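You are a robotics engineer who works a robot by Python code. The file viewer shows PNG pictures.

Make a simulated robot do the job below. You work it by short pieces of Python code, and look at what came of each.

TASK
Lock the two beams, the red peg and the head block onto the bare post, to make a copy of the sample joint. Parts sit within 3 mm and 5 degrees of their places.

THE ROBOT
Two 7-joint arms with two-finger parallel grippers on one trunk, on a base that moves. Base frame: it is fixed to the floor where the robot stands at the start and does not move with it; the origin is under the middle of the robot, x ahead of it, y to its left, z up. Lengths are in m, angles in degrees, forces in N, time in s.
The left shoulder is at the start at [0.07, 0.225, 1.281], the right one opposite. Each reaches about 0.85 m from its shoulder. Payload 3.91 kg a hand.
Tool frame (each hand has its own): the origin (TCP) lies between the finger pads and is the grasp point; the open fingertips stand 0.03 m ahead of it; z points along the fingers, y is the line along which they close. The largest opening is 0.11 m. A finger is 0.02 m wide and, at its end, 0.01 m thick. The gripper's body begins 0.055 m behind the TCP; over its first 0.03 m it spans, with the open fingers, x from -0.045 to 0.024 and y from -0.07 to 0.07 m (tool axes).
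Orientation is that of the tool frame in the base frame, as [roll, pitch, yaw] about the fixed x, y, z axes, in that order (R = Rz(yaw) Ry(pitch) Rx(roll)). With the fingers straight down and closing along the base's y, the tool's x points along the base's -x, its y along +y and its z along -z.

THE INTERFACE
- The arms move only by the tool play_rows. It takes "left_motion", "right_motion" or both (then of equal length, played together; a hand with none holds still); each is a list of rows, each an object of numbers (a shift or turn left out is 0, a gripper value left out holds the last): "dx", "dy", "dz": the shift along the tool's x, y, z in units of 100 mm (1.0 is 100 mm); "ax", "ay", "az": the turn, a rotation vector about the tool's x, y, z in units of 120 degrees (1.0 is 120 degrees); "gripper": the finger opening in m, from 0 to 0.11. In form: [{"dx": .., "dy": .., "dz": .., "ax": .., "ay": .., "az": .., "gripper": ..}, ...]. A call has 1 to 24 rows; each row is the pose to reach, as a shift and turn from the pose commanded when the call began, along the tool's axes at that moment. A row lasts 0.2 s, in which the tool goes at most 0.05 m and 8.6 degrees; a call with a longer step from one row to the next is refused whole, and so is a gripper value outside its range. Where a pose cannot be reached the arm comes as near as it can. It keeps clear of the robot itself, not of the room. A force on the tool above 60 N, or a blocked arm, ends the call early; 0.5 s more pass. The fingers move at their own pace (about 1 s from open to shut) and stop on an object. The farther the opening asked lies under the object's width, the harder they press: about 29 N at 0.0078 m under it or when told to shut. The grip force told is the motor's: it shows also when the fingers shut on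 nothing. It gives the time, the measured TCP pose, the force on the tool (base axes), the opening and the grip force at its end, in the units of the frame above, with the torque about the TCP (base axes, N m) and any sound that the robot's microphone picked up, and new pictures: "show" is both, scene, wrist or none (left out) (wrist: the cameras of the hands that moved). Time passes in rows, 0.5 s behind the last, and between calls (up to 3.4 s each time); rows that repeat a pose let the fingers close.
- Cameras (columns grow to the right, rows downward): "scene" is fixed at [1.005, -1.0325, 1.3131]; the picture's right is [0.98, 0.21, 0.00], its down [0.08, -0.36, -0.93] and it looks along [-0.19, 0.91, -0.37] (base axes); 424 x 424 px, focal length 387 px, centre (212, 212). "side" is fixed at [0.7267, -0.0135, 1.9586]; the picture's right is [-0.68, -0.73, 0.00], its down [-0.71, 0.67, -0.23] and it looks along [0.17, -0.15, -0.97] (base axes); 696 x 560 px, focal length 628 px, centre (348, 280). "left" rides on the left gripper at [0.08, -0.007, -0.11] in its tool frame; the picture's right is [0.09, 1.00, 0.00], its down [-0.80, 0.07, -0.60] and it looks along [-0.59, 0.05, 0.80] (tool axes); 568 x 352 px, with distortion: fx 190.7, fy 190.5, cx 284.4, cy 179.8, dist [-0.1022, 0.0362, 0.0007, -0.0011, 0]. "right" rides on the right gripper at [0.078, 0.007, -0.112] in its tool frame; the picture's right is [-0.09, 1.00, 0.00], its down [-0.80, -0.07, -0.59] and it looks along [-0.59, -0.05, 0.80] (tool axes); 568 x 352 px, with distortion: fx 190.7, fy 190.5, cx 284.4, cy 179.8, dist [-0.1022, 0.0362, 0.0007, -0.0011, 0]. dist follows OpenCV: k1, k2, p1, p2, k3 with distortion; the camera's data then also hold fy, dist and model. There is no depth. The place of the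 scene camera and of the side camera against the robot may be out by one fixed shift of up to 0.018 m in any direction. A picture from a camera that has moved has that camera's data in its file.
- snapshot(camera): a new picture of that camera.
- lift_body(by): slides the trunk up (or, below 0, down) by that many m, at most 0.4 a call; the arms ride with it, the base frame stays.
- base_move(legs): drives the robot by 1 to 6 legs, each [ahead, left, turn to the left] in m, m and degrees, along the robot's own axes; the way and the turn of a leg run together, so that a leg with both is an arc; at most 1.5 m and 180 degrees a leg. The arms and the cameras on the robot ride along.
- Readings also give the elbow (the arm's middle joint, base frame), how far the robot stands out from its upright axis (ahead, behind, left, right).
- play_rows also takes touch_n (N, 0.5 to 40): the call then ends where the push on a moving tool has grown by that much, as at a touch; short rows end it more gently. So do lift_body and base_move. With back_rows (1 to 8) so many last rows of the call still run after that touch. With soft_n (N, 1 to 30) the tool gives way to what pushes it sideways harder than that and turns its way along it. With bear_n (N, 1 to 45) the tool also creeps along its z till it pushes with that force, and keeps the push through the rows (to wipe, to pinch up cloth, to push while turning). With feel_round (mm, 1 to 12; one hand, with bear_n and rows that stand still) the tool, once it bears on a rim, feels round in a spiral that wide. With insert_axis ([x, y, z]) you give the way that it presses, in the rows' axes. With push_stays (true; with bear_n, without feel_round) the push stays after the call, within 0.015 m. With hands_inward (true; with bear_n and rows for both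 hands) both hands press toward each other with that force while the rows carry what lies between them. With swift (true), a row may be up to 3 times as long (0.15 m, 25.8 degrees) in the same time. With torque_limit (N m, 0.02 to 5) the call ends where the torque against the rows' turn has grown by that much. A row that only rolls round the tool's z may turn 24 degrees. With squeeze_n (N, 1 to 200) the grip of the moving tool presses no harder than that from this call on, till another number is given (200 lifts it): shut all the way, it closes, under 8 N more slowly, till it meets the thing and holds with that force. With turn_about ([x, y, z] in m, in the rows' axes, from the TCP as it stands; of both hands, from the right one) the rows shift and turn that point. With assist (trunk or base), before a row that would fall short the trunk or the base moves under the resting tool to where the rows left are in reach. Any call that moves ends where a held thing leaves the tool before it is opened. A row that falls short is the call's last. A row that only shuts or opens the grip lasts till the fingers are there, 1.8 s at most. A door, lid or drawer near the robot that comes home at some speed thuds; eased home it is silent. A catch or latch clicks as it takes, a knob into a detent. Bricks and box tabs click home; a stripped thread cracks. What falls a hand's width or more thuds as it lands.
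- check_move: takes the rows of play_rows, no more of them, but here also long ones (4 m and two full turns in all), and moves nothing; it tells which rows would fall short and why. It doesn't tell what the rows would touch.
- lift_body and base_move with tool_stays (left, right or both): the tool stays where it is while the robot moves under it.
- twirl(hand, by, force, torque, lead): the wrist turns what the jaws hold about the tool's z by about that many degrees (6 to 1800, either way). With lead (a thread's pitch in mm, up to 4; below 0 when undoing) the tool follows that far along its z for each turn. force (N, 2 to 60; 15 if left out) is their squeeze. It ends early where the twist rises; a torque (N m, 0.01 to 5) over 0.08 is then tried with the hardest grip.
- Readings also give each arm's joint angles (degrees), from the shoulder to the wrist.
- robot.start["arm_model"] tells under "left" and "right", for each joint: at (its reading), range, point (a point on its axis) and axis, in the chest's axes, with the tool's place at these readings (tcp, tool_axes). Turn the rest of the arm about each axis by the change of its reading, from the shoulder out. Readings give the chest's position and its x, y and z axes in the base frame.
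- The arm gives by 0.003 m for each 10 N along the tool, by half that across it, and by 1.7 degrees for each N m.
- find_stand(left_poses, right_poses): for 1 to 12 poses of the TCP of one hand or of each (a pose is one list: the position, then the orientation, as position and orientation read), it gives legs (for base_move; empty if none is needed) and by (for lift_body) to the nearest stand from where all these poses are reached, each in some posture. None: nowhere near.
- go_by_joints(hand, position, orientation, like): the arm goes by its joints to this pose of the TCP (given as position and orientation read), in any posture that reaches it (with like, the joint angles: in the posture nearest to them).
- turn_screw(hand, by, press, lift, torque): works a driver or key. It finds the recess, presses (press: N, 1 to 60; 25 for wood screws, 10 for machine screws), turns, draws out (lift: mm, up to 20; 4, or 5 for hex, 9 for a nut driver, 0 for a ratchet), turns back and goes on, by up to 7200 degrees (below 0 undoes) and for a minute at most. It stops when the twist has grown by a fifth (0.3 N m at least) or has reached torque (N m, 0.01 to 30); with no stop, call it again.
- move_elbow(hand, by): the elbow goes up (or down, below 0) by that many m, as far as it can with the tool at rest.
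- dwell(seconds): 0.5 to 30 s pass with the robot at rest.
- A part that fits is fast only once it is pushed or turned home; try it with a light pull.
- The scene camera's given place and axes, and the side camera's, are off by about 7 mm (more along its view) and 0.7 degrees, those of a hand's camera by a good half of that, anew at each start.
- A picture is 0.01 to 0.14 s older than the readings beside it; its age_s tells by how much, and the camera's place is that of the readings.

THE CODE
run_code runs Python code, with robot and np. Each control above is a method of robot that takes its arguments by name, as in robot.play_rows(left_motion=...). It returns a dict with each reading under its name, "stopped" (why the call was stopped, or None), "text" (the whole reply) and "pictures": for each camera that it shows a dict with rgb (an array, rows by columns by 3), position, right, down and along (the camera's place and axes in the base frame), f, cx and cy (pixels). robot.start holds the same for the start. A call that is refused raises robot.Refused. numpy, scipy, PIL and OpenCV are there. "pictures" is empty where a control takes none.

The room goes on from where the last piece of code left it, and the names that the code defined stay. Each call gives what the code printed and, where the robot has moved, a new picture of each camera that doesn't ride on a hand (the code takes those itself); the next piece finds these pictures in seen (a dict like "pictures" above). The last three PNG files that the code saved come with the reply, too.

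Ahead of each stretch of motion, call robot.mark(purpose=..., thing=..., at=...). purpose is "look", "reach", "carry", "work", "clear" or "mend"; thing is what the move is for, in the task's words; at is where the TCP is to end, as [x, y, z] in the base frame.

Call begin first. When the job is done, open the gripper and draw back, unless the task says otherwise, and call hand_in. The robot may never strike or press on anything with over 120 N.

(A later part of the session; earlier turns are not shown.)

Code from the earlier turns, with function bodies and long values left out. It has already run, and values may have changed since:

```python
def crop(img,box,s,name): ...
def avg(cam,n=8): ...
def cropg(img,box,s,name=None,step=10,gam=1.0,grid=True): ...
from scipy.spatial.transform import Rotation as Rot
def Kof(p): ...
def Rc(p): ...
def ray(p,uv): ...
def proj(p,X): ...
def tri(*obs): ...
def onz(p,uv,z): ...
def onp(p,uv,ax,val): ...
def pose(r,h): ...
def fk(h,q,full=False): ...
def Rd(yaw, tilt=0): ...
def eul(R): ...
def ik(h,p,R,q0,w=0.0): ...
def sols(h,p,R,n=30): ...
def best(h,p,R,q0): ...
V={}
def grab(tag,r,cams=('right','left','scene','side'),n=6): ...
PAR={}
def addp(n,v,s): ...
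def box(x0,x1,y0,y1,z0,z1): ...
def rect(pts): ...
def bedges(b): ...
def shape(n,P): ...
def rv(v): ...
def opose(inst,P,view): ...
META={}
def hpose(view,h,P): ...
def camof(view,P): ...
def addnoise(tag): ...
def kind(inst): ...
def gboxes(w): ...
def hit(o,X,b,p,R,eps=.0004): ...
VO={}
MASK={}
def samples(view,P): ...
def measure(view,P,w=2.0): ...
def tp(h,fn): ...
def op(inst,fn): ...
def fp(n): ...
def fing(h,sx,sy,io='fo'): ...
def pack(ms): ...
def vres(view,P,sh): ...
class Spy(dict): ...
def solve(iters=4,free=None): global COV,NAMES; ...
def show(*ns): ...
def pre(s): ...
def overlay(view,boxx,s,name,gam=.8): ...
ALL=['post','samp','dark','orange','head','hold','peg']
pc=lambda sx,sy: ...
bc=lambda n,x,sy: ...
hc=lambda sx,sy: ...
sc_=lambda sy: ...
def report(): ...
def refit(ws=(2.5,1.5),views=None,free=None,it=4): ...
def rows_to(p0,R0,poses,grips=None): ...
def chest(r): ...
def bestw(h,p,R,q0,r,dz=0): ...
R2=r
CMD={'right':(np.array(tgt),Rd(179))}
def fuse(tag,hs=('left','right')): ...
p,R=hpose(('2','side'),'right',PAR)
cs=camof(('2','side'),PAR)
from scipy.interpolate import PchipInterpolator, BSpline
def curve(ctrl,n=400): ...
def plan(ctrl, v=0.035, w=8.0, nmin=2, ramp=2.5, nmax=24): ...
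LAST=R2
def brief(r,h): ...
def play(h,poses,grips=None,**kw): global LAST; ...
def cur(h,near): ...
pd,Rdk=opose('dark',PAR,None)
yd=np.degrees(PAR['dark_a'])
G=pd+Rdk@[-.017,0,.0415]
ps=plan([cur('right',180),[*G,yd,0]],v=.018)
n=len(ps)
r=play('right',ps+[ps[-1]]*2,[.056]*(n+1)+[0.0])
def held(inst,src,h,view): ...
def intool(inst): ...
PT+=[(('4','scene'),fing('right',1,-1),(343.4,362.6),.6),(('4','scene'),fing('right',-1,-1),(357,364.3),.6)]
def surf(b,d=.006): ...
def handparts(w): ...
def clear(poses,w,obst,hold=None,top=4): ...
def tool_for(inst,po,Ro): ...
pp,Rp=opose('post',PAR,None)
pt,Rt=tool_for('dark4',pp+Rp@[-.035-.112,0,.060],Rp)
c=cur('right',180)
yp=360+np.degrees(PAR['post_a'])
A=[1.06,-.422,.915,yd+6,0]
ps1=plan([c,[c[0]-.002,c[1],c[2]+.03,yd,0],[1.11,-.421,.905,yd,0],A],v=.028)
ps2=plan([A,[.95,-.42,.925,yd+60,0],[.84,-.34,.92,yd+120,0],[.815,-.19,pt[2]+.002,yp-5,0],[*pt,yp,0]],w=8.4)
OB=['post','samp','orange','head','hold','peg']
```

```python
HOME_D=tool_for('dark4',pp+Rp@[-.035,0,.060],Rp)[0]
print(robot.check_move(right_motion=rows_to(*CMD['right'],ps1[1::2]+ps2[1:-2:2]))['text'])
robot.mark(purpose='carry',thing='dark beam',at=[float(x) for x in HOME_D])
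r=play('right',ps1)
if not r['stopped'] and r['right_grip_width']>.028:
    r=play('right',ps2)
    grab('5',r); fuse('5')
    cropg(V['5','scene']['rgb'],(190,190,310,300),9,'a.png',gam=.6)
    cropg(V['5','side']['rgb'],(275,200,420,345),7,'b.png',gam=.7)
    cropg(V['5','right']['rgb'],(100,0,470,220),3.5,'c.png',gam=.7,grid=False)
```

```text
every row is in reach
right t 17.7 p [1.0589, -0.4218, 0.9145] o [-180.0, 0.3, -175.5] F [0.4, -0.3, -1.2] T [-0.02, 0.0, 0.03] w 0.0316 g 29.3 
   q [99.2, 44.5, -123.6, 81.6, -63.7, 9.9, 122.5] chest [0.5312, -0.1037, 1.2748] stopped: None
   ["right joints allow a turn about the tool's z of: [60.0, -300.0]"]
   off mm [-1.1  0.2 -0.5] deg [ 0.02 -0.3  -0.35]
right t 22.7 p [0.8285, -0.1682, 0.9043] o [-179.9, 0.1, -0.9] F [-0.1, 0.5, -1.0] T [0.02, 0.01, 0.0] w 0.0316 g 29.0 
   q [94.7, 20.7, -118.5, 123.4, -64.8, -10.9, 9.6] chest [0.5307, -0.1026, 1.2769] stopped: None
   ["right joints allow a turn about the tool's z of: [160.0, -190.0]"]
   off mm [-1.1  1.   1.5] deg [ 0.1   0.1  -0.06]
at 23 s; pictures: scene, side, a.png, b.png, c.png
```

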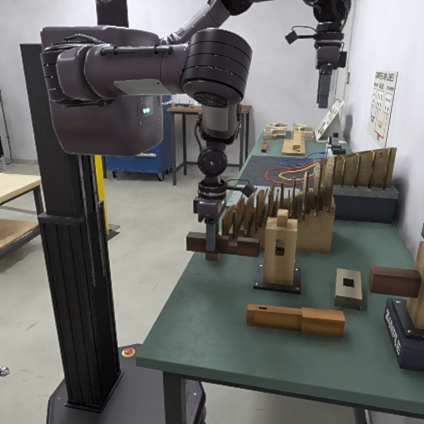

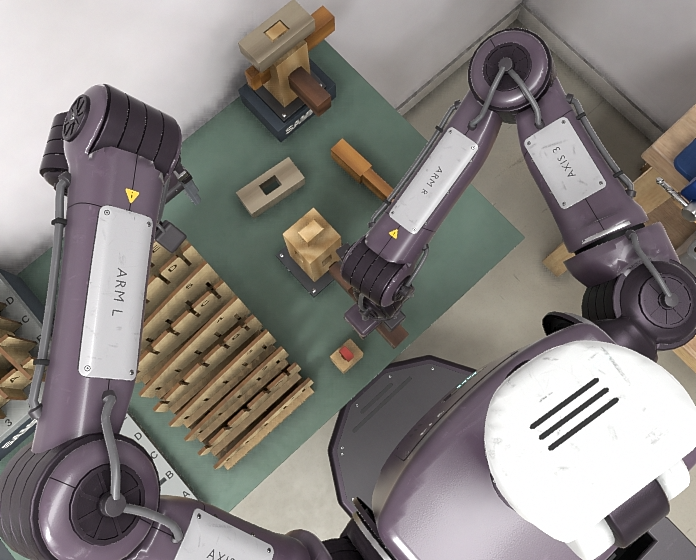

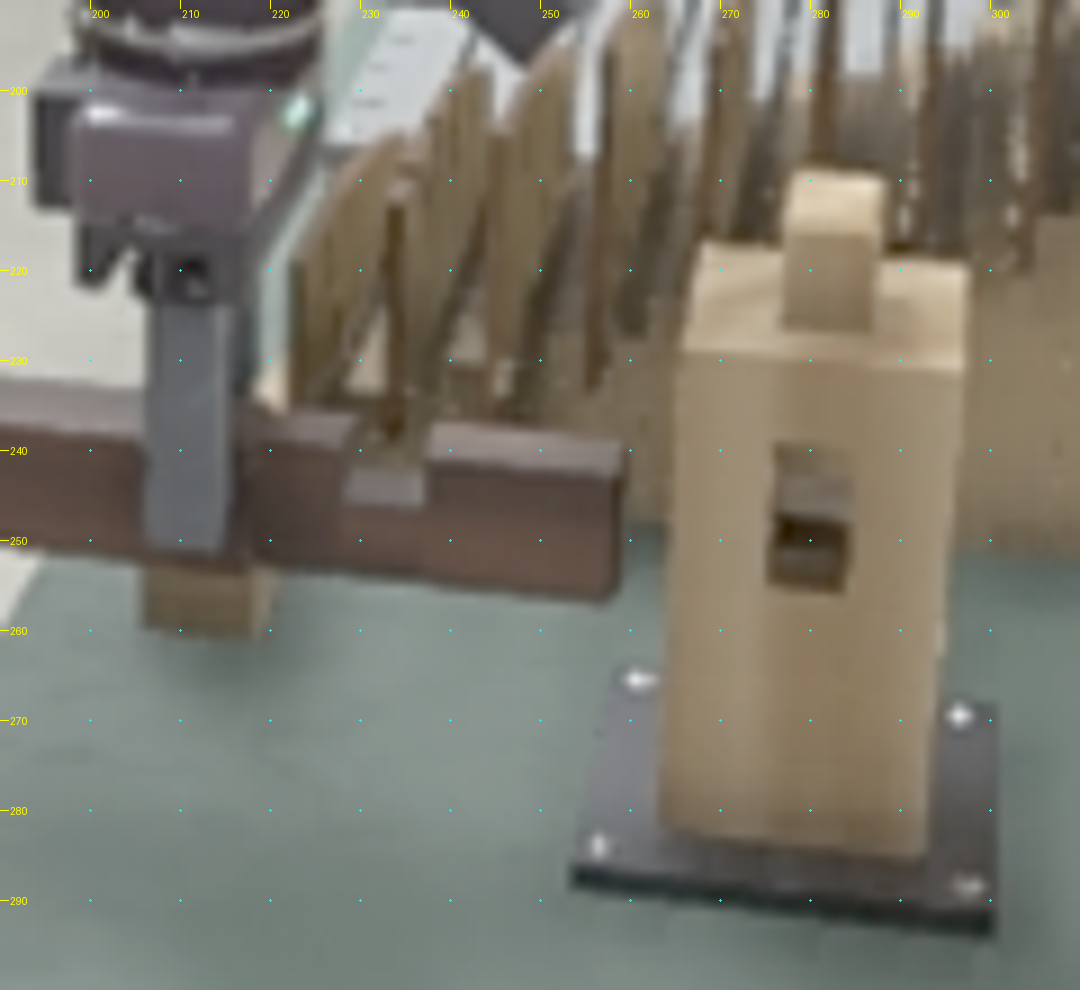

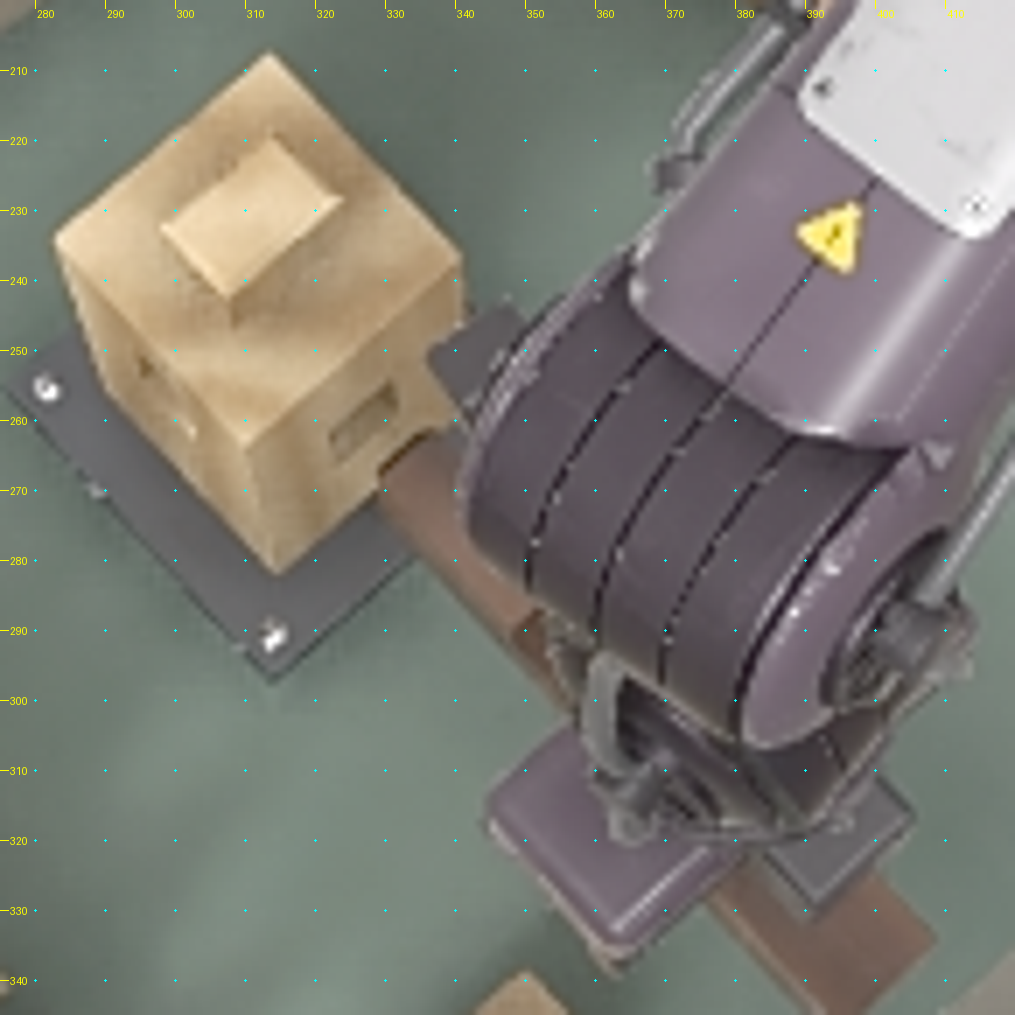

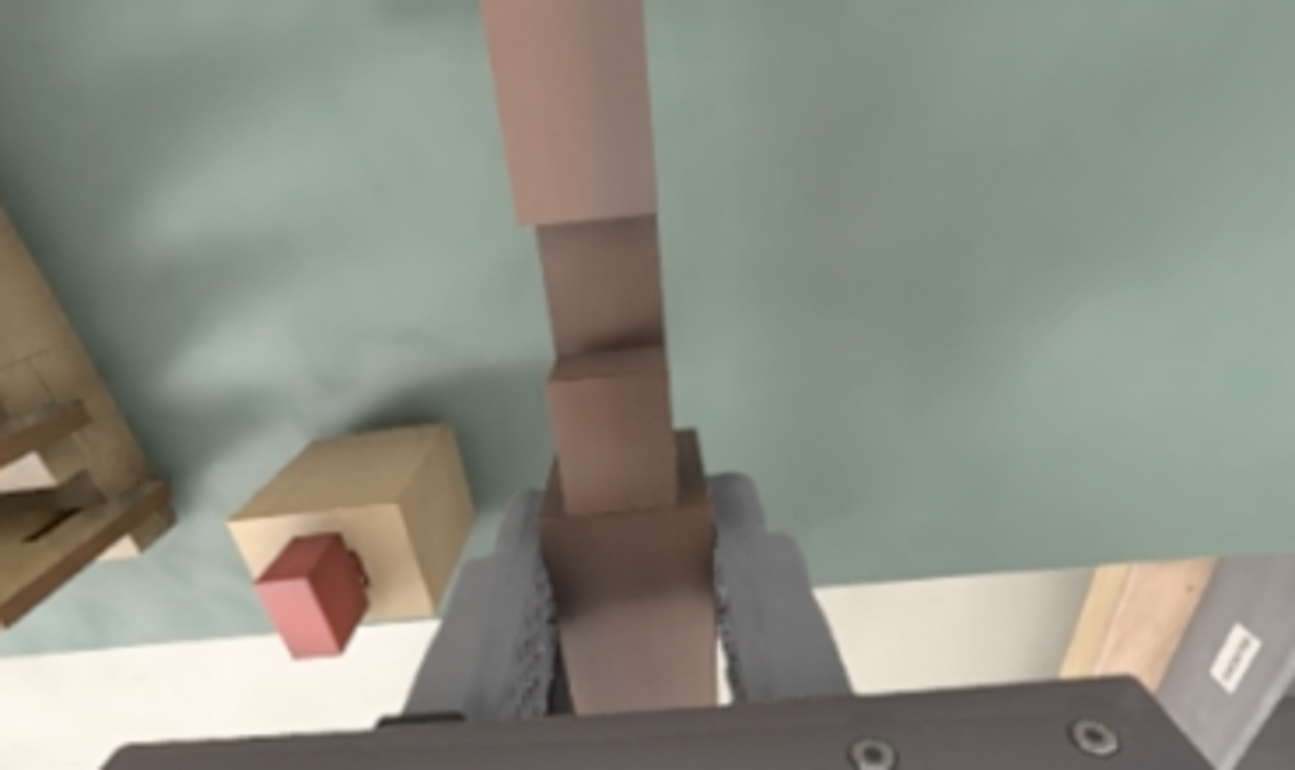

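```python
def again(new,old):
    h=META[old+'_hand'][0]; META[new+'_hand']=(h,*intool(old))
    for i in range(3): addp(f'{new}_t{i}',0,.001); addp(f'{new}_r{i}',0,.015)
def rel(inst,view,pts_,to='post'):
    po,Ro=opose(inst,PAR,view); pp,Rp=opose(to,PAR,view)
    print(inst,'in',to,[(1000*Rp.T@(po+Ro@np.array(q)-pp)).round(2) for q in pts_],Rot.from_matrix(Rp.T@Ro).as_euler('xyz',degrees=True).round(2))
again('dark5','dark4')
VO['5','right']=['dark5','hold','peg']; VO['5','scene']=['dark5','post']; VO['5','side']=['dark5','post']; VO['5','left']=['dark5','post','orange','head']
MASK['5','side']=[[(334,249),(347,240),(362,235),(390,195),(440,200),(420,280),(408,317),(392,333),(380,327),(362,342),(342,317),(353,302),(350,290),(340,278),(340,262)]]
PT+=[(('5','scene'),fing('right',-1,1),(206,250.6),.5),(('5','scene'),fing('right',1,1),(214.7,251.2),.5)]
refit((2.5,1.5,1.25)); report(); show(*pre('dark5'),*pre('n5r'))
rel('dark5',('5','right'),[(0,0,.0195),(.1,0,.0195)])
overlay(('5','right'),(100,0,470,220),3.5,'a.png');overlay(('5','scene'),(180,200,310,300),9,'b.png',.6);overlay(('5','side'),(275,200,420,355),7,'c.png',.7)
```

```text
cost 183.6 {('0', 'scene'): 328, ('0', 'side'): 483, ('1', 'right'): 170, ('1', 'left'): 298, ('2', 'right'): 247, ('3', 'right'): 184, ('4', 'right'): 148, ('5', 'right'): 135, ('5', 'scene'): 125, ('5', 'side'): 94, ('5', 'left'): 171}
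scene_t0=-4.90(4.99)  scene_r0=0.50(0.07)  scene_t1=7.32(5.07)  scene_r1=0.50(0.08)  scene_t2=-8.89(5.03)  scene_r2=-0.04(0.06)  scene_f=0.80(1.81)
side_t0=2.86(5.01)  side_r0=-0.23(0.07)  side_t1=-2.19(5.07)  side_r1=-0.09(0.07)  side_t2=5.50(5.09)  side_r2=0.04(0.07)  side_f=-0.03(1.84)
right_t0=-8.94(0.40)  right_r0=-0.56(0.09)  right_t1=2.55(0.36)  right_r1=-0.10(0.08)  right_t2=6.57(0.61)  right_r2=0.40(0.09)  right_f=0.88(1.41)
left_t0=-3.81(0.60)  left_r0=0.49(0.11)  left_t1=2.85(0.55)  left_r1=0.15(0.11)  left_t2=-3.52(0.88)  left_r2=0.10(0.10)  left_f=-0.72(1.78)
sh0=-3.19(4.97)  sh1=8.02(4.98)  sh2=-5.30(5.02)  zt=800.01(0.70)  sz=50.38(0.52)  fo=65.88(0.68)  fi=56.00(0.31)  fz=29.92(0.44)  fw=9.92(0.16)
post_x=992.93(0.34)  post_y=-171.61(0.35)  post_a=-0.83(0.17)
samp_x=1275.67(0.52)  samp_y=-355.47(0.49)  samp_a=-0.92(0.15)
dark_x=1112.70(0.50)  dark_y=-419.66(0.38)  dark_a=178.87(0.14)
orange_x=1045.33(0.39)  orange_y=-351.21(0.33)  orange_a=182.17(0.12)
head_x=1152.91(0.44)  head_y=-200.95(0.46)  head_a=-6.69(0.16)
hold_x=814.27(0.56)  hold_y=-84.73(0.57)  hold_a=-0.60(0.56)
peg_x=816.88(0.67)  peg_y=-84.24(0.67)  peg_a=-1.03(1.07)
pw=34.98(0.07)  ph=148.87(0.38)  tx=11.54(0.18)  ty=17.78(0.30)  th=27.13(0.44)  plw=56.26(0.22)  plh=9.26(0.43)  bl=80.07(0.25)  bw=15.85(0.07)  bh=38.99(0.21)  tw=10.10(0.07)  dl=100.00(4.00)  ol=110.00(4.00)  n0=23.81(0.40)  n1=46.26(0.37)  nd=15.82(0.54)  h0=69.34(0.82)  h1=85.00(0.78)  hw=4.33(0.41)  mw=10.46(0.17)  mx0=58.37(2.02)  mx1=99.64(2.00)  my0=84.04(0.65)  my1=124.99(0.53)  hx=26.94(0.10)  hy=61.61(0.18)  hh=28.83(0.23)  hhx=12.27(0.14)  hhy=18.59(0.17)  ox=18.13(0.34)  oy=23.57(0.22)  oh=57.28(0.57)  gx=14.09(0.30)  gy=6.75(0.18)  gh=22.43(0.64)  gsx=4.00(4.00)  gsy=7.00(4.00)  gl=45.00(4.00)
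dark5_t0=0.16(0.44)  dark5_r0=-0.12(0.39)  dark5_t1=-0.02(0.31)  dark5_r1=0.26(0.30)  dark5_t2=-0.17(0.61)  dark5_r2=0.16(0.20)  n5rightt0=0.46(0.45)  n5rightr0=-0.06(1.72)  n5rightt1=0.06(0.47)  n5rightr1=-0.36(1.70)  n5rightt2=0.04(0.48)  n5rightr2=-0.04(1.72)
dark5 in post [array([-148.35,    1.06,   80.17]), array([-48.35,  -0.07,  80.34])] [-0.09 -0.1  -0.65]
at 23 s; pictures: a.png, b.png, c.png
```

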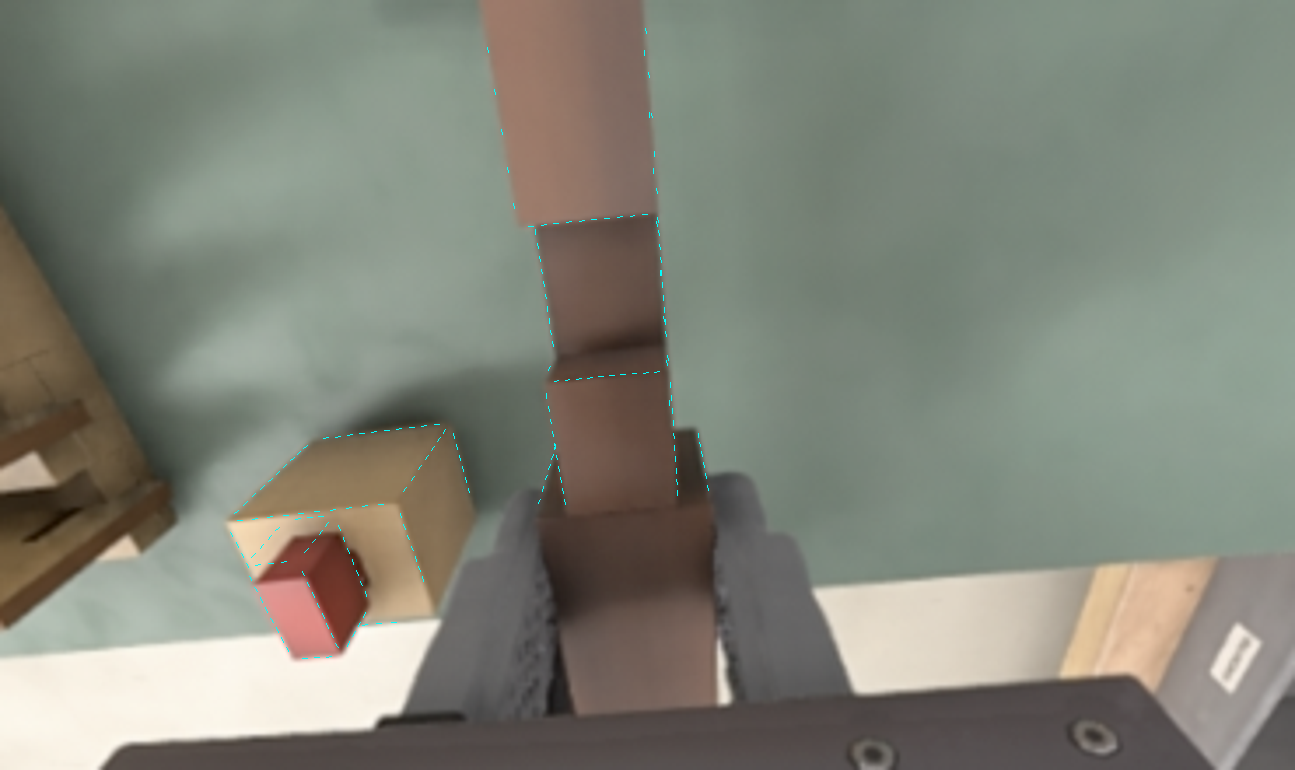

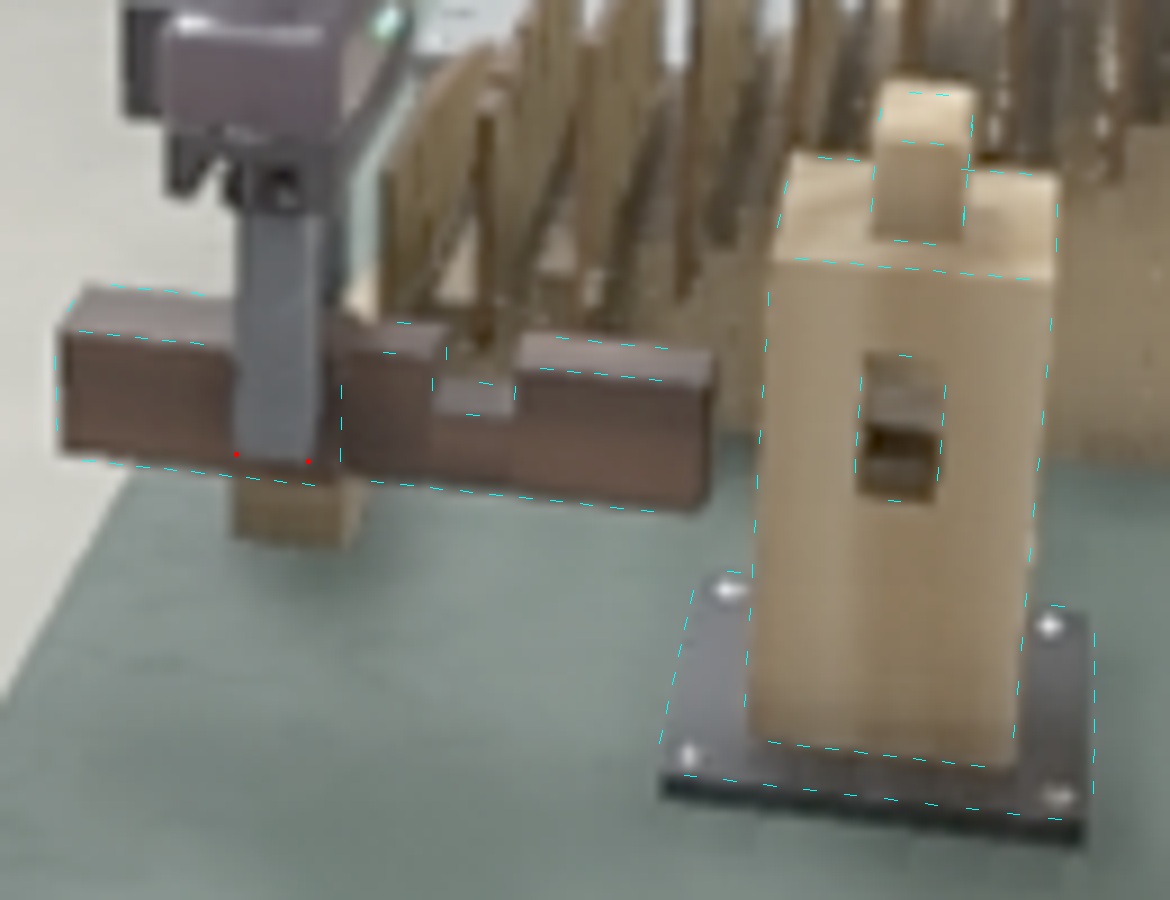

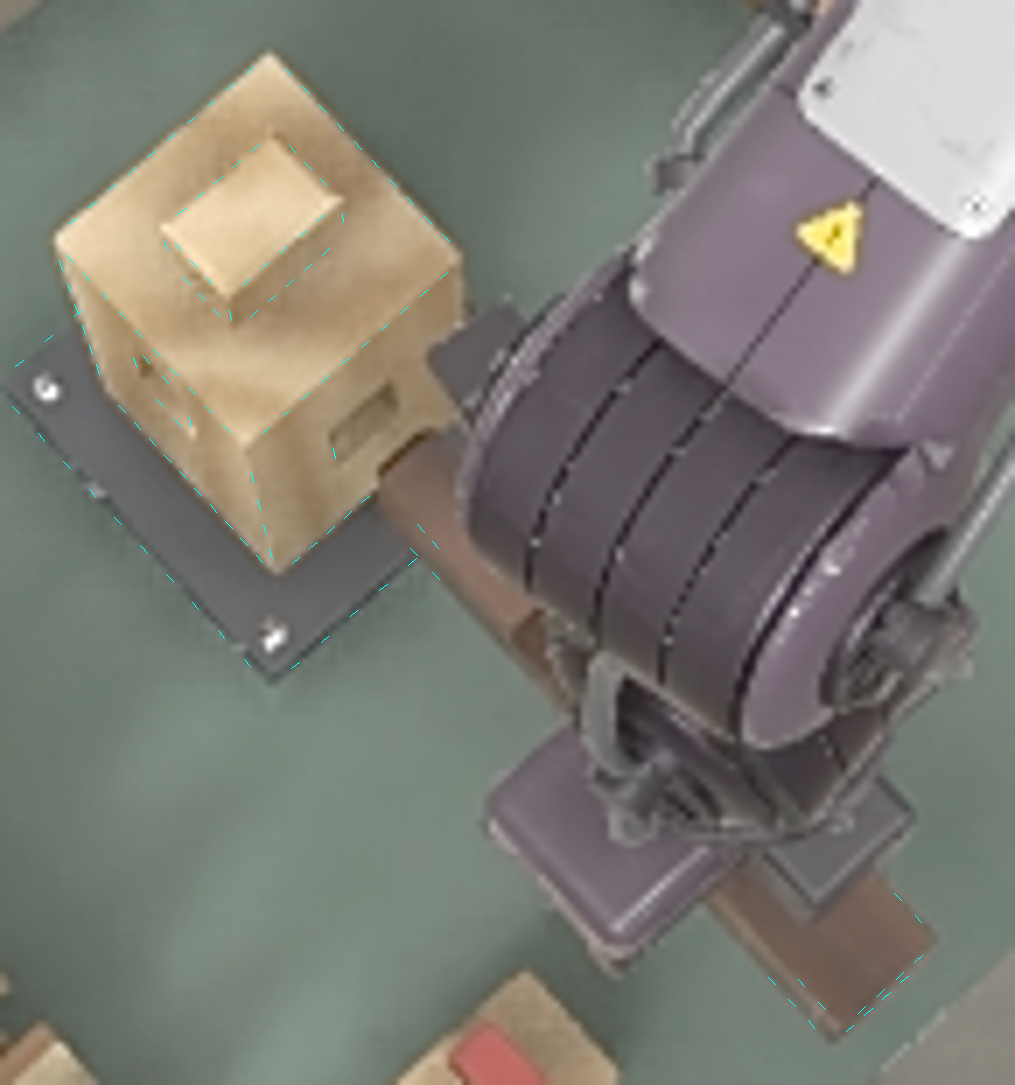

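```python
def corr(h,inst,view):
    # returns f(po,Ro)-> commanded tool pose that brings the held part to (po,Ro)
    pc,Rc_=CMD[h]; po0,Ro0=opose(inst,PAR,view)
    t=Rc_.T@(po0-pc); Rh=Rc_.T@Ro0
    def f(po,Ro):
        R=Ro@Rh.T; return po-R@t,R
    return f
pp,Rp=opose('post',PAR,None)
fd=corr('right','dark5',('5','right'))
xs=np.r_[-.146,-.142,np.linspace(-.137,-.035,22)]
ps=[fd(pp+Rp@[x,0,.0598],Rp) for x in xs]
robot.mark(purpose='work',thing='dark beam',at=[float(x) for x in ps[-1][0]])
r=play('right',ps,touch_n=10)
```

```text
right t 27.8 p [0.9418, -0.1718, 0.9034] o [-179.9, 0.4, -0.2] F [-2.7, 0.6, -2.4] T [0.01, 0.03, -0.04] w 0.0316 g 29.0 
   q [96.8, 20.1, -119.0, 103.5, -62.5, 0.3, -8.7] chest [0.5304, -0.1038, 1.2766] stopped: None
   ["right joints allow a turn about the tool's z of: [190.0, -180.0]"]
   off mm [-1.1  0.3  1.5] deg [ 0.01  0.3  -0.01]
at 28 s; pictures: scene, side
```

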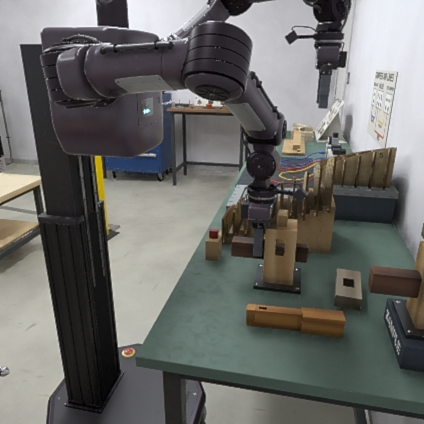

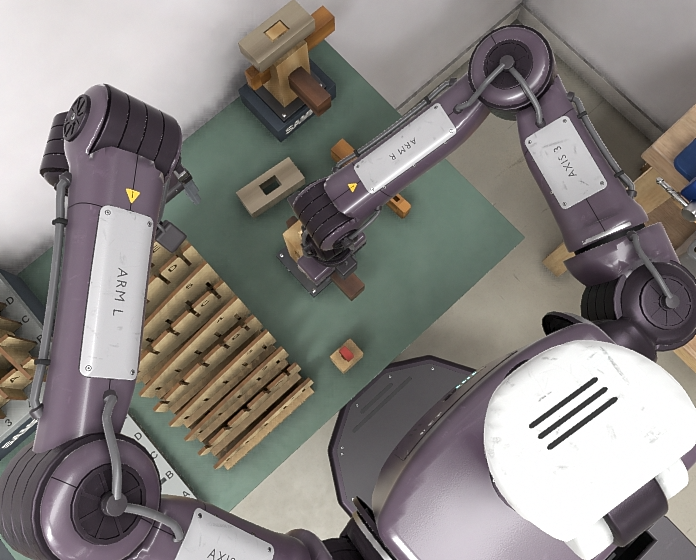

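```python
ps=[fd(pp+Rp@[x,0,.0595],Rp) for x in (-.034,-.033,-.032)]
r=play('right',ps,touch_n=10)
grab('6',r); fuse('6')
cropg(V['6','scene']['rgb'],(220,190,330,300),9,'a.png',gam=.6)
cropg(V['6','left']['rgb'],(130,0,260,100),8,'b.png',gam=.7)
cropg(V['6','right']['rgb'],(100,0,470,220),3.5,'c.png',gam=.9,grid=False)
```

```text
right t 28.7 p [0.9419, -0.1718, 0.9034] o [-179.9, 0.4, -0.3] F [-6.5, 1.2, 2.6] T [-0.03, -0.05, -0.11] w 0.0316 g 28.7 
   q [96.7, 20.0, -119.1, 103.0, -62.5, 0.5, -9.0] chest [0.5285, -0.1022, 1.2774] stopped: None
   ["right joints allow a turn about the tool's z of: [190.0, -180.0]"]
   off mm [-4.   0.4  1.8] deg [ 0.01  0.3  -0.11]
at 29 s; pictures: scene, side, a.png, b.png, c.png
```

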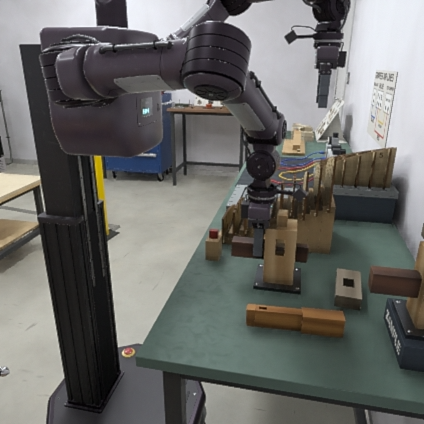

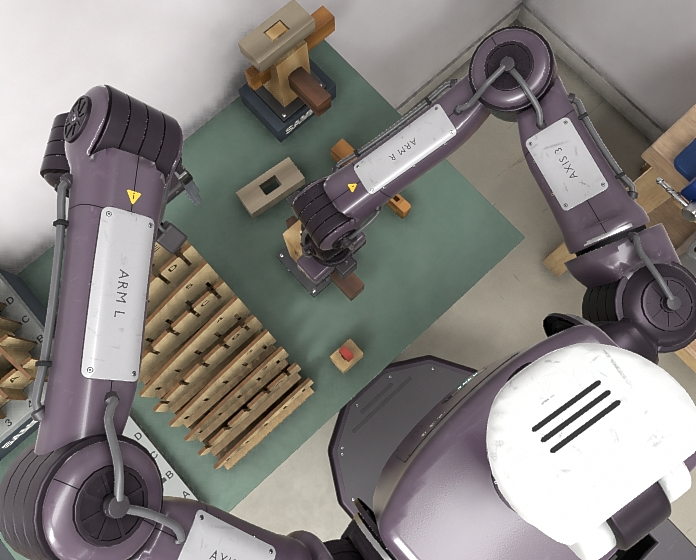

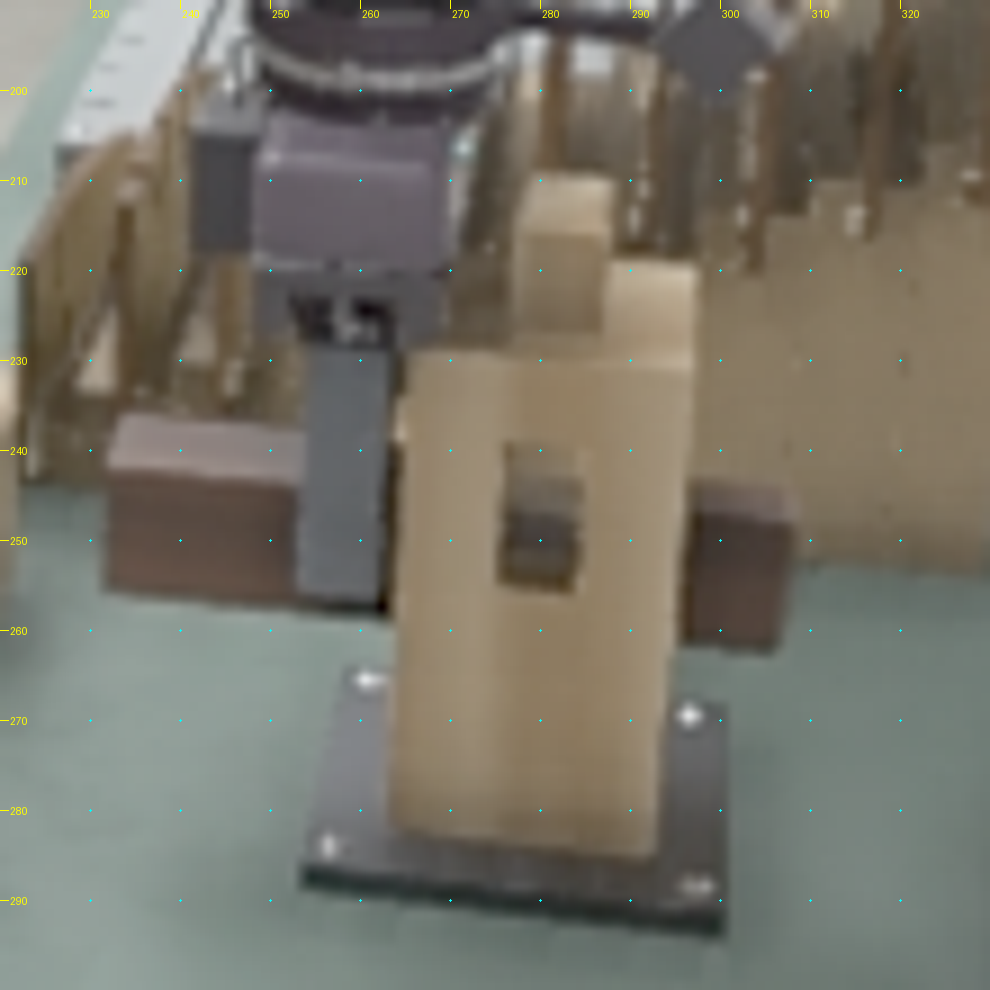

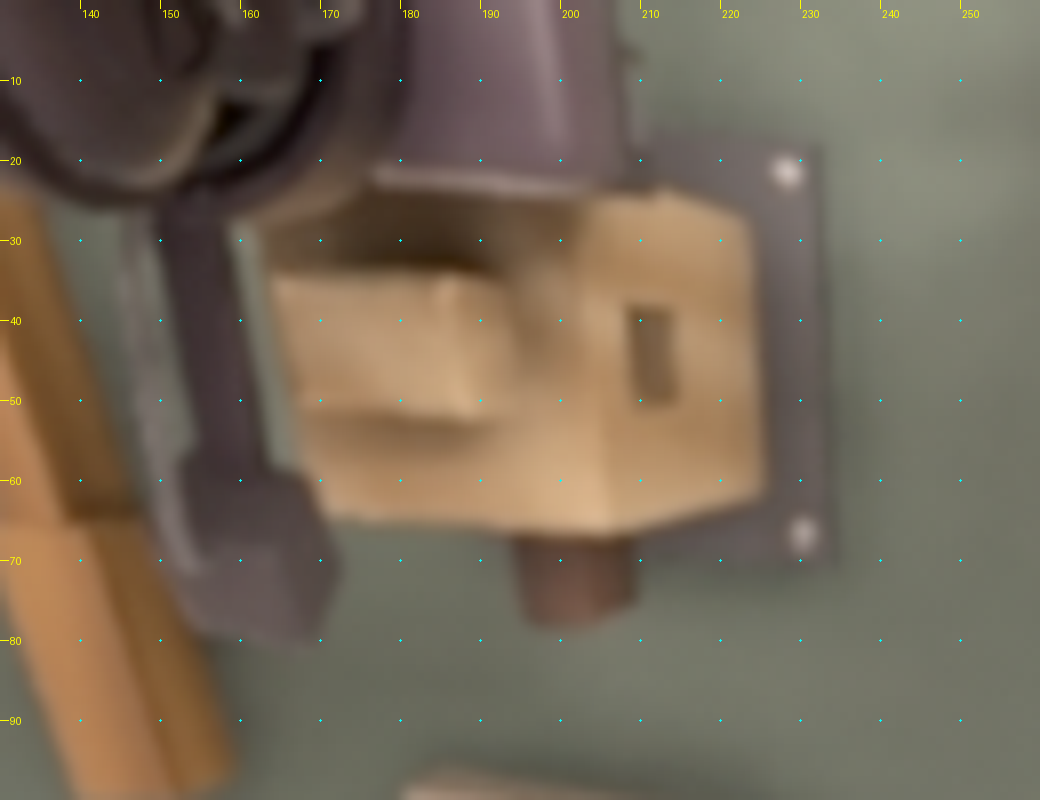

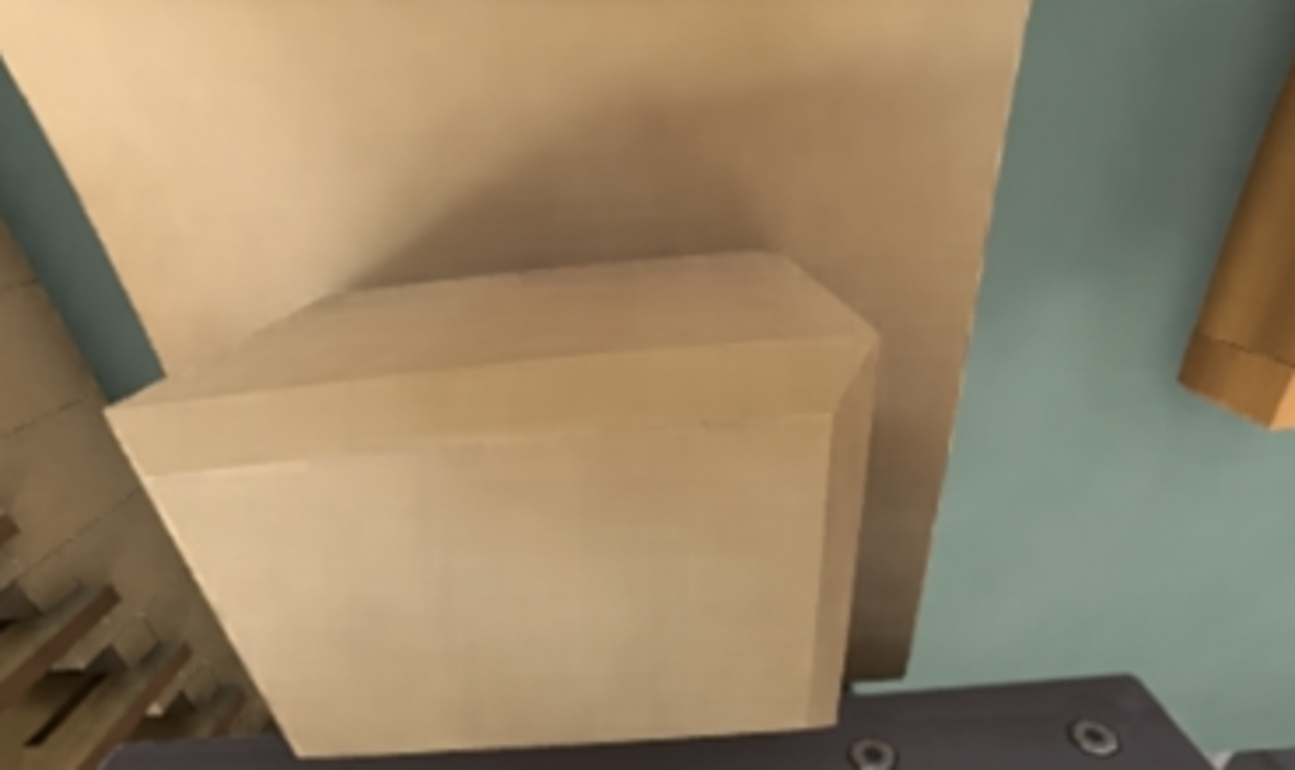

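```python
addp('gx',.012,.001);addp('peg_x',.8145,.003)
again('dark6','dark5')
VO['6','scene']=['dark6','post']
refit((2,1.25)); rel('dark6',('6','scene'),[(0,0,.0195),(.1,0,.0195)]); show(*pre('peg_'),'gx','gy','gh','oh')
p,R=hpose(('2','scene'),'right',PAR); cs=camof(('2','scene'),PAR)
print([(1000*R.T@(onp(cs,uv,1,p[1]-.005)-p)).round(0) for uv in [(272.8,109),(280.8,120.6),(294,112),(286.5,98.7),(310,112.5)]])
print([(1000*R.T@(onp(cs,uv,1,p[1]-.02)-p)).round(0) for uv in [(371.5,161),(375,138)]])
_hp=handparts
def handparts(w):
    d=_hp(w); d['cam']=box(.075,.108,-.022,.022,-.145,-.108); d['arm']=box(.03,.08,-.012,.012,-.13,-.118); return d
po,Ro=opose('orange',PAR,None); yo=np.degrees(PAR['orange_a'])+180
pp,Rp=opose('post',PAR,None)
def placed(inst,loc,ang):
    q=pp+Rp@np.array(loc); addp(inst+'_x',q[0],.003);addp(inst+'_y',q[1],.003);addp(inst+'_z',loc[2],.003);addp(inst+'_a',PAR['post_a']+np.radians(ang),.03);addp(inst+'_rx',0,.02);addp(inst+'_ry',0,.02)
placed('dark9',[-.035,0,.0595],0)
for tl,s0,hz in [(5,.042,.046),(6,.042,.046),(4,.04,.047)]:
    G=po+Ro@[-s0,0,hz]; print(tl,s0,hz,G)
    clear([(G,Rd(yo,tl))],.056,['samp','head','post'],top=2)
    clear([(pp+Rp@[0,-.035-s0,.085+hz],Rd(269.2,tl))],.032,['post','dark9'],top=2)
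```

```text
cost 193.9 {('0', 'scene'): 327, ('0', 'side'): 482, ('1', 'right'): 170, ('1', 'left'): 298, ('2', 'right'): 247, ('3', 'right'): 181, ('4', 'right'): 148, ('5', 'right'): 147, ('5', 'scene'): 126, ('5', 'side'): 94, ('5', 'left'): 171, ('6', 'scene'): 106}
dark6 in post [array([-34.93,  -0.25,  79.6 ]), array([65.07,  0.04, 79.3 ])] [0.28 0.17 0.17]
peg_x=814.53(0.59)  peg_y=-84.33(0.63)  peg_a=-0.64(1.27)  gx=11.64(0.20)  gy=6.72(0.17)  gh=22.62(0.51)  oh=57.28(0.58)
[array([ 100.,   -7., -126.]), array([  88.,   -6., -110.]), array([  70.,   -6., -122.]), array([  82.,   -6., -141.]), array([  47.,   -6., -122.])]
[array([-42., -19., -60.]), array([-42., -19., -92.])]
5 0.042 0.046 [ 1.0873 -0.3496  0.8461]
clear: [(('cam', 'samp'), 11.8, 0), (('arm', 'samp'), 21.9, 0)]
clear: [(('box', 'post'), 12.7, 0), (('g2', 'post'), 29.3, 0)]
6 0.042 0.046 [ 1.0873 -0.3496  0.8461]
clear: [(('cam', 'samp'), 13.3, 0), (('arm', 'samp'), 23.5, 0)]
clear: [(('box', 'post'), 11.5, 0), (('g2', 'post'), 29.0, 0)]
4 0.04 0.047 [ 1.0853 -0.3497  0.8471]
clear: [(('cam', 'samp'), 11.6, 0), (('arm', 'samp'), 21.7, 0)]
clear: [(('box', 'post'), 13.4, 0), (('g2', 'post'), 27.7, 0)]
at 29 s; pictures: none, as the robot has not moved
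```

```python
G=po+Ro@[-.041,0,.045]; TL=5
c=cur('right',360); c0=[c[0]-.002]+c[1:]
up=[c0[0]-.008,c[1],.965,c[3],0]
psA=[(np.array(c0[:3]),CMD['right'][1])]*3+plan([c0,[c0[0]-.002,c[1],.93,c[3],0],up],v=.025)
psB=plan([up,[.925,-.24,.985,yo,0],[.95,-.34,.98,yo,2],[G[0]-.012,G[1],.95,yo,TL],[G[0]-.004,G[1],.89,yo,TL],[*G,yo,TL]],v=.032,ramp=3.5)
print(len(psA),len(psB))
clear(psA,.056,['post','dark9'],top=3); clear(psB,.056,['post','dark9','samp','head','orange'],top=8)
print(robot.check_move(right_motion=rows_to(*CMD['right'],psA[-1:]+psB))['text'])
```

```text
8 15
clear: [(('c1', 'post'), 0.6, 0), (('c2', 'post'), 1.2, 0), (('g1', 'post'), 2.6, 0)]
clear: [(('cam', 'samp'), 10.9, 14), (('f1', 'orange'), 12.1, 12), (('f2', 'orange'), 12.1, 14), (('g1', 'orange'), 12.1, 14), (('g2', 'orange'), 12.1, 14), (('f1', 'post'), 12.5, 0), (('f2', 'post'), 13.3, 0), (('g1', 'post'), 17.3, 0)]
every row is in reach
at 29 s; pictures: scene, side
```

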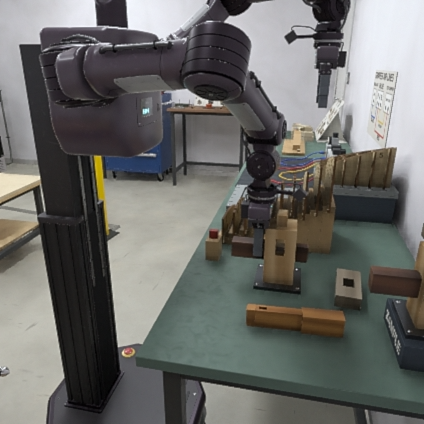

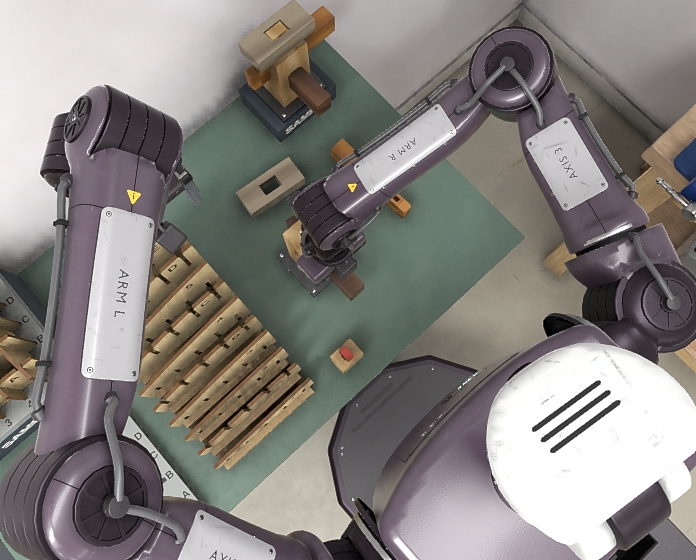

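```python
c0=[c[0]-.0025]+c[1:]
upp=plan([c0,[c0[0]-.003,c[1],.93,c[3],0],up],v=.025)
robot.mark(purpose='clear',thing='dark beam',at=[float(x) for x in up[:3]])
r=play('right',[(np.array(c0[:3]),CMD['right'][1])]*2+upp,[None,.056]+[.056]*len(upp))
if not r['stopped']:
    grab('7',r,('right','scene')); fuse('7')
    robot.mark(purpose='reach',thing='orange beam',at=[float(x) for x in G])
    r=play('right',psB)
    grab('8',r); fuse('8')
    VO['7','right']=['post']; VO['8','right']=['orange','samp','head']; VO['8','side']=['dark9','post']; VO['8','left']=['dark9','post','head']
    refit((2,1.25),views=[('7','right'),('8','right'),('8','side'),('8','left')]); rel('dark9',None,[(0,0,.0195),(.1,0,.0195)])
    p,R=hpose(('8','right'),'right',PAR); po,Ro=opose('orange',PAR,None); print('tcp in beam',1000*Ro.T@(p-po),eul(Ro.T@R))
    overlay(('8','right'),(100,0,470,220),3.5,'a.png')
```

```text
right t 31.6 p [0.937, -0.1733, 0.9646] o [-179.9, 0.4, -0.1] F [-0.2, 0.5, 0.2] T [0.0, 0.02, 0.03] w 0.0556 g 0.0 
   q [104.0, 22.8, -114.8, 109.6, -67.6, 6.0, -5.3] chest [0.5309, -0.1029, 1.2765] stopped: None
   ["right joints allow a turn about the tool's z of: [180.0, -180.0]"]
   off mm [ 1.1 -1.1 -0.4] deg [0.1  0.4  0.09]
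right t 35.5 p [1.0857, -0.3502, 0.8439] o [-180.0, -4.7, 2.3] F [-0.1, -1.1, -0.6] T [0.01, 0.01, -0.02] w 0.0556 g 0.0 
   q [89.5, 32.5, -124.3, 74.3, -52.6, 5.1, -48.0] chest [0.531, -0.1044, 1.2781] stopped: None
   ["right joints allow a turn about the tool's z of: [240.0, -130.0]"]
   off mm [-0.6 -0.5 -1.2] deg [-0.01  0.3   0.13]
cost 239.5 {('0', 'scene'): 327, ('0', 'side'): 482, ('1', 'right'): 170, ('1', 'left'): 298, ('2', 'right'): 247, ('3', 'right'): 181, ('4', 'right'): 148, ('5', 'right'): 147, ('5', 'scene'): 126, ('5', 'side'): 94, ('5', 'left'): 171, ('6', 'scene'): 106, ('7', 'right'): 56, ('8', 'right'): 95, ('8', 'side'): 126, ('8', 'left'): 127}
dark9 in post [array([-35.05,  -0.11,  79.09]), array([64.95,  0.14, 79.38])] [-0.07 -0.17  0.14]
tcp in beam [-39.1638   0.2519  44.44  ] [np.float64(-179.96940318284032), np.float64(-4.64897302538271), np.float64(-179.90691867918886)]
at 36 s; pictures: scene, side, a.png
```

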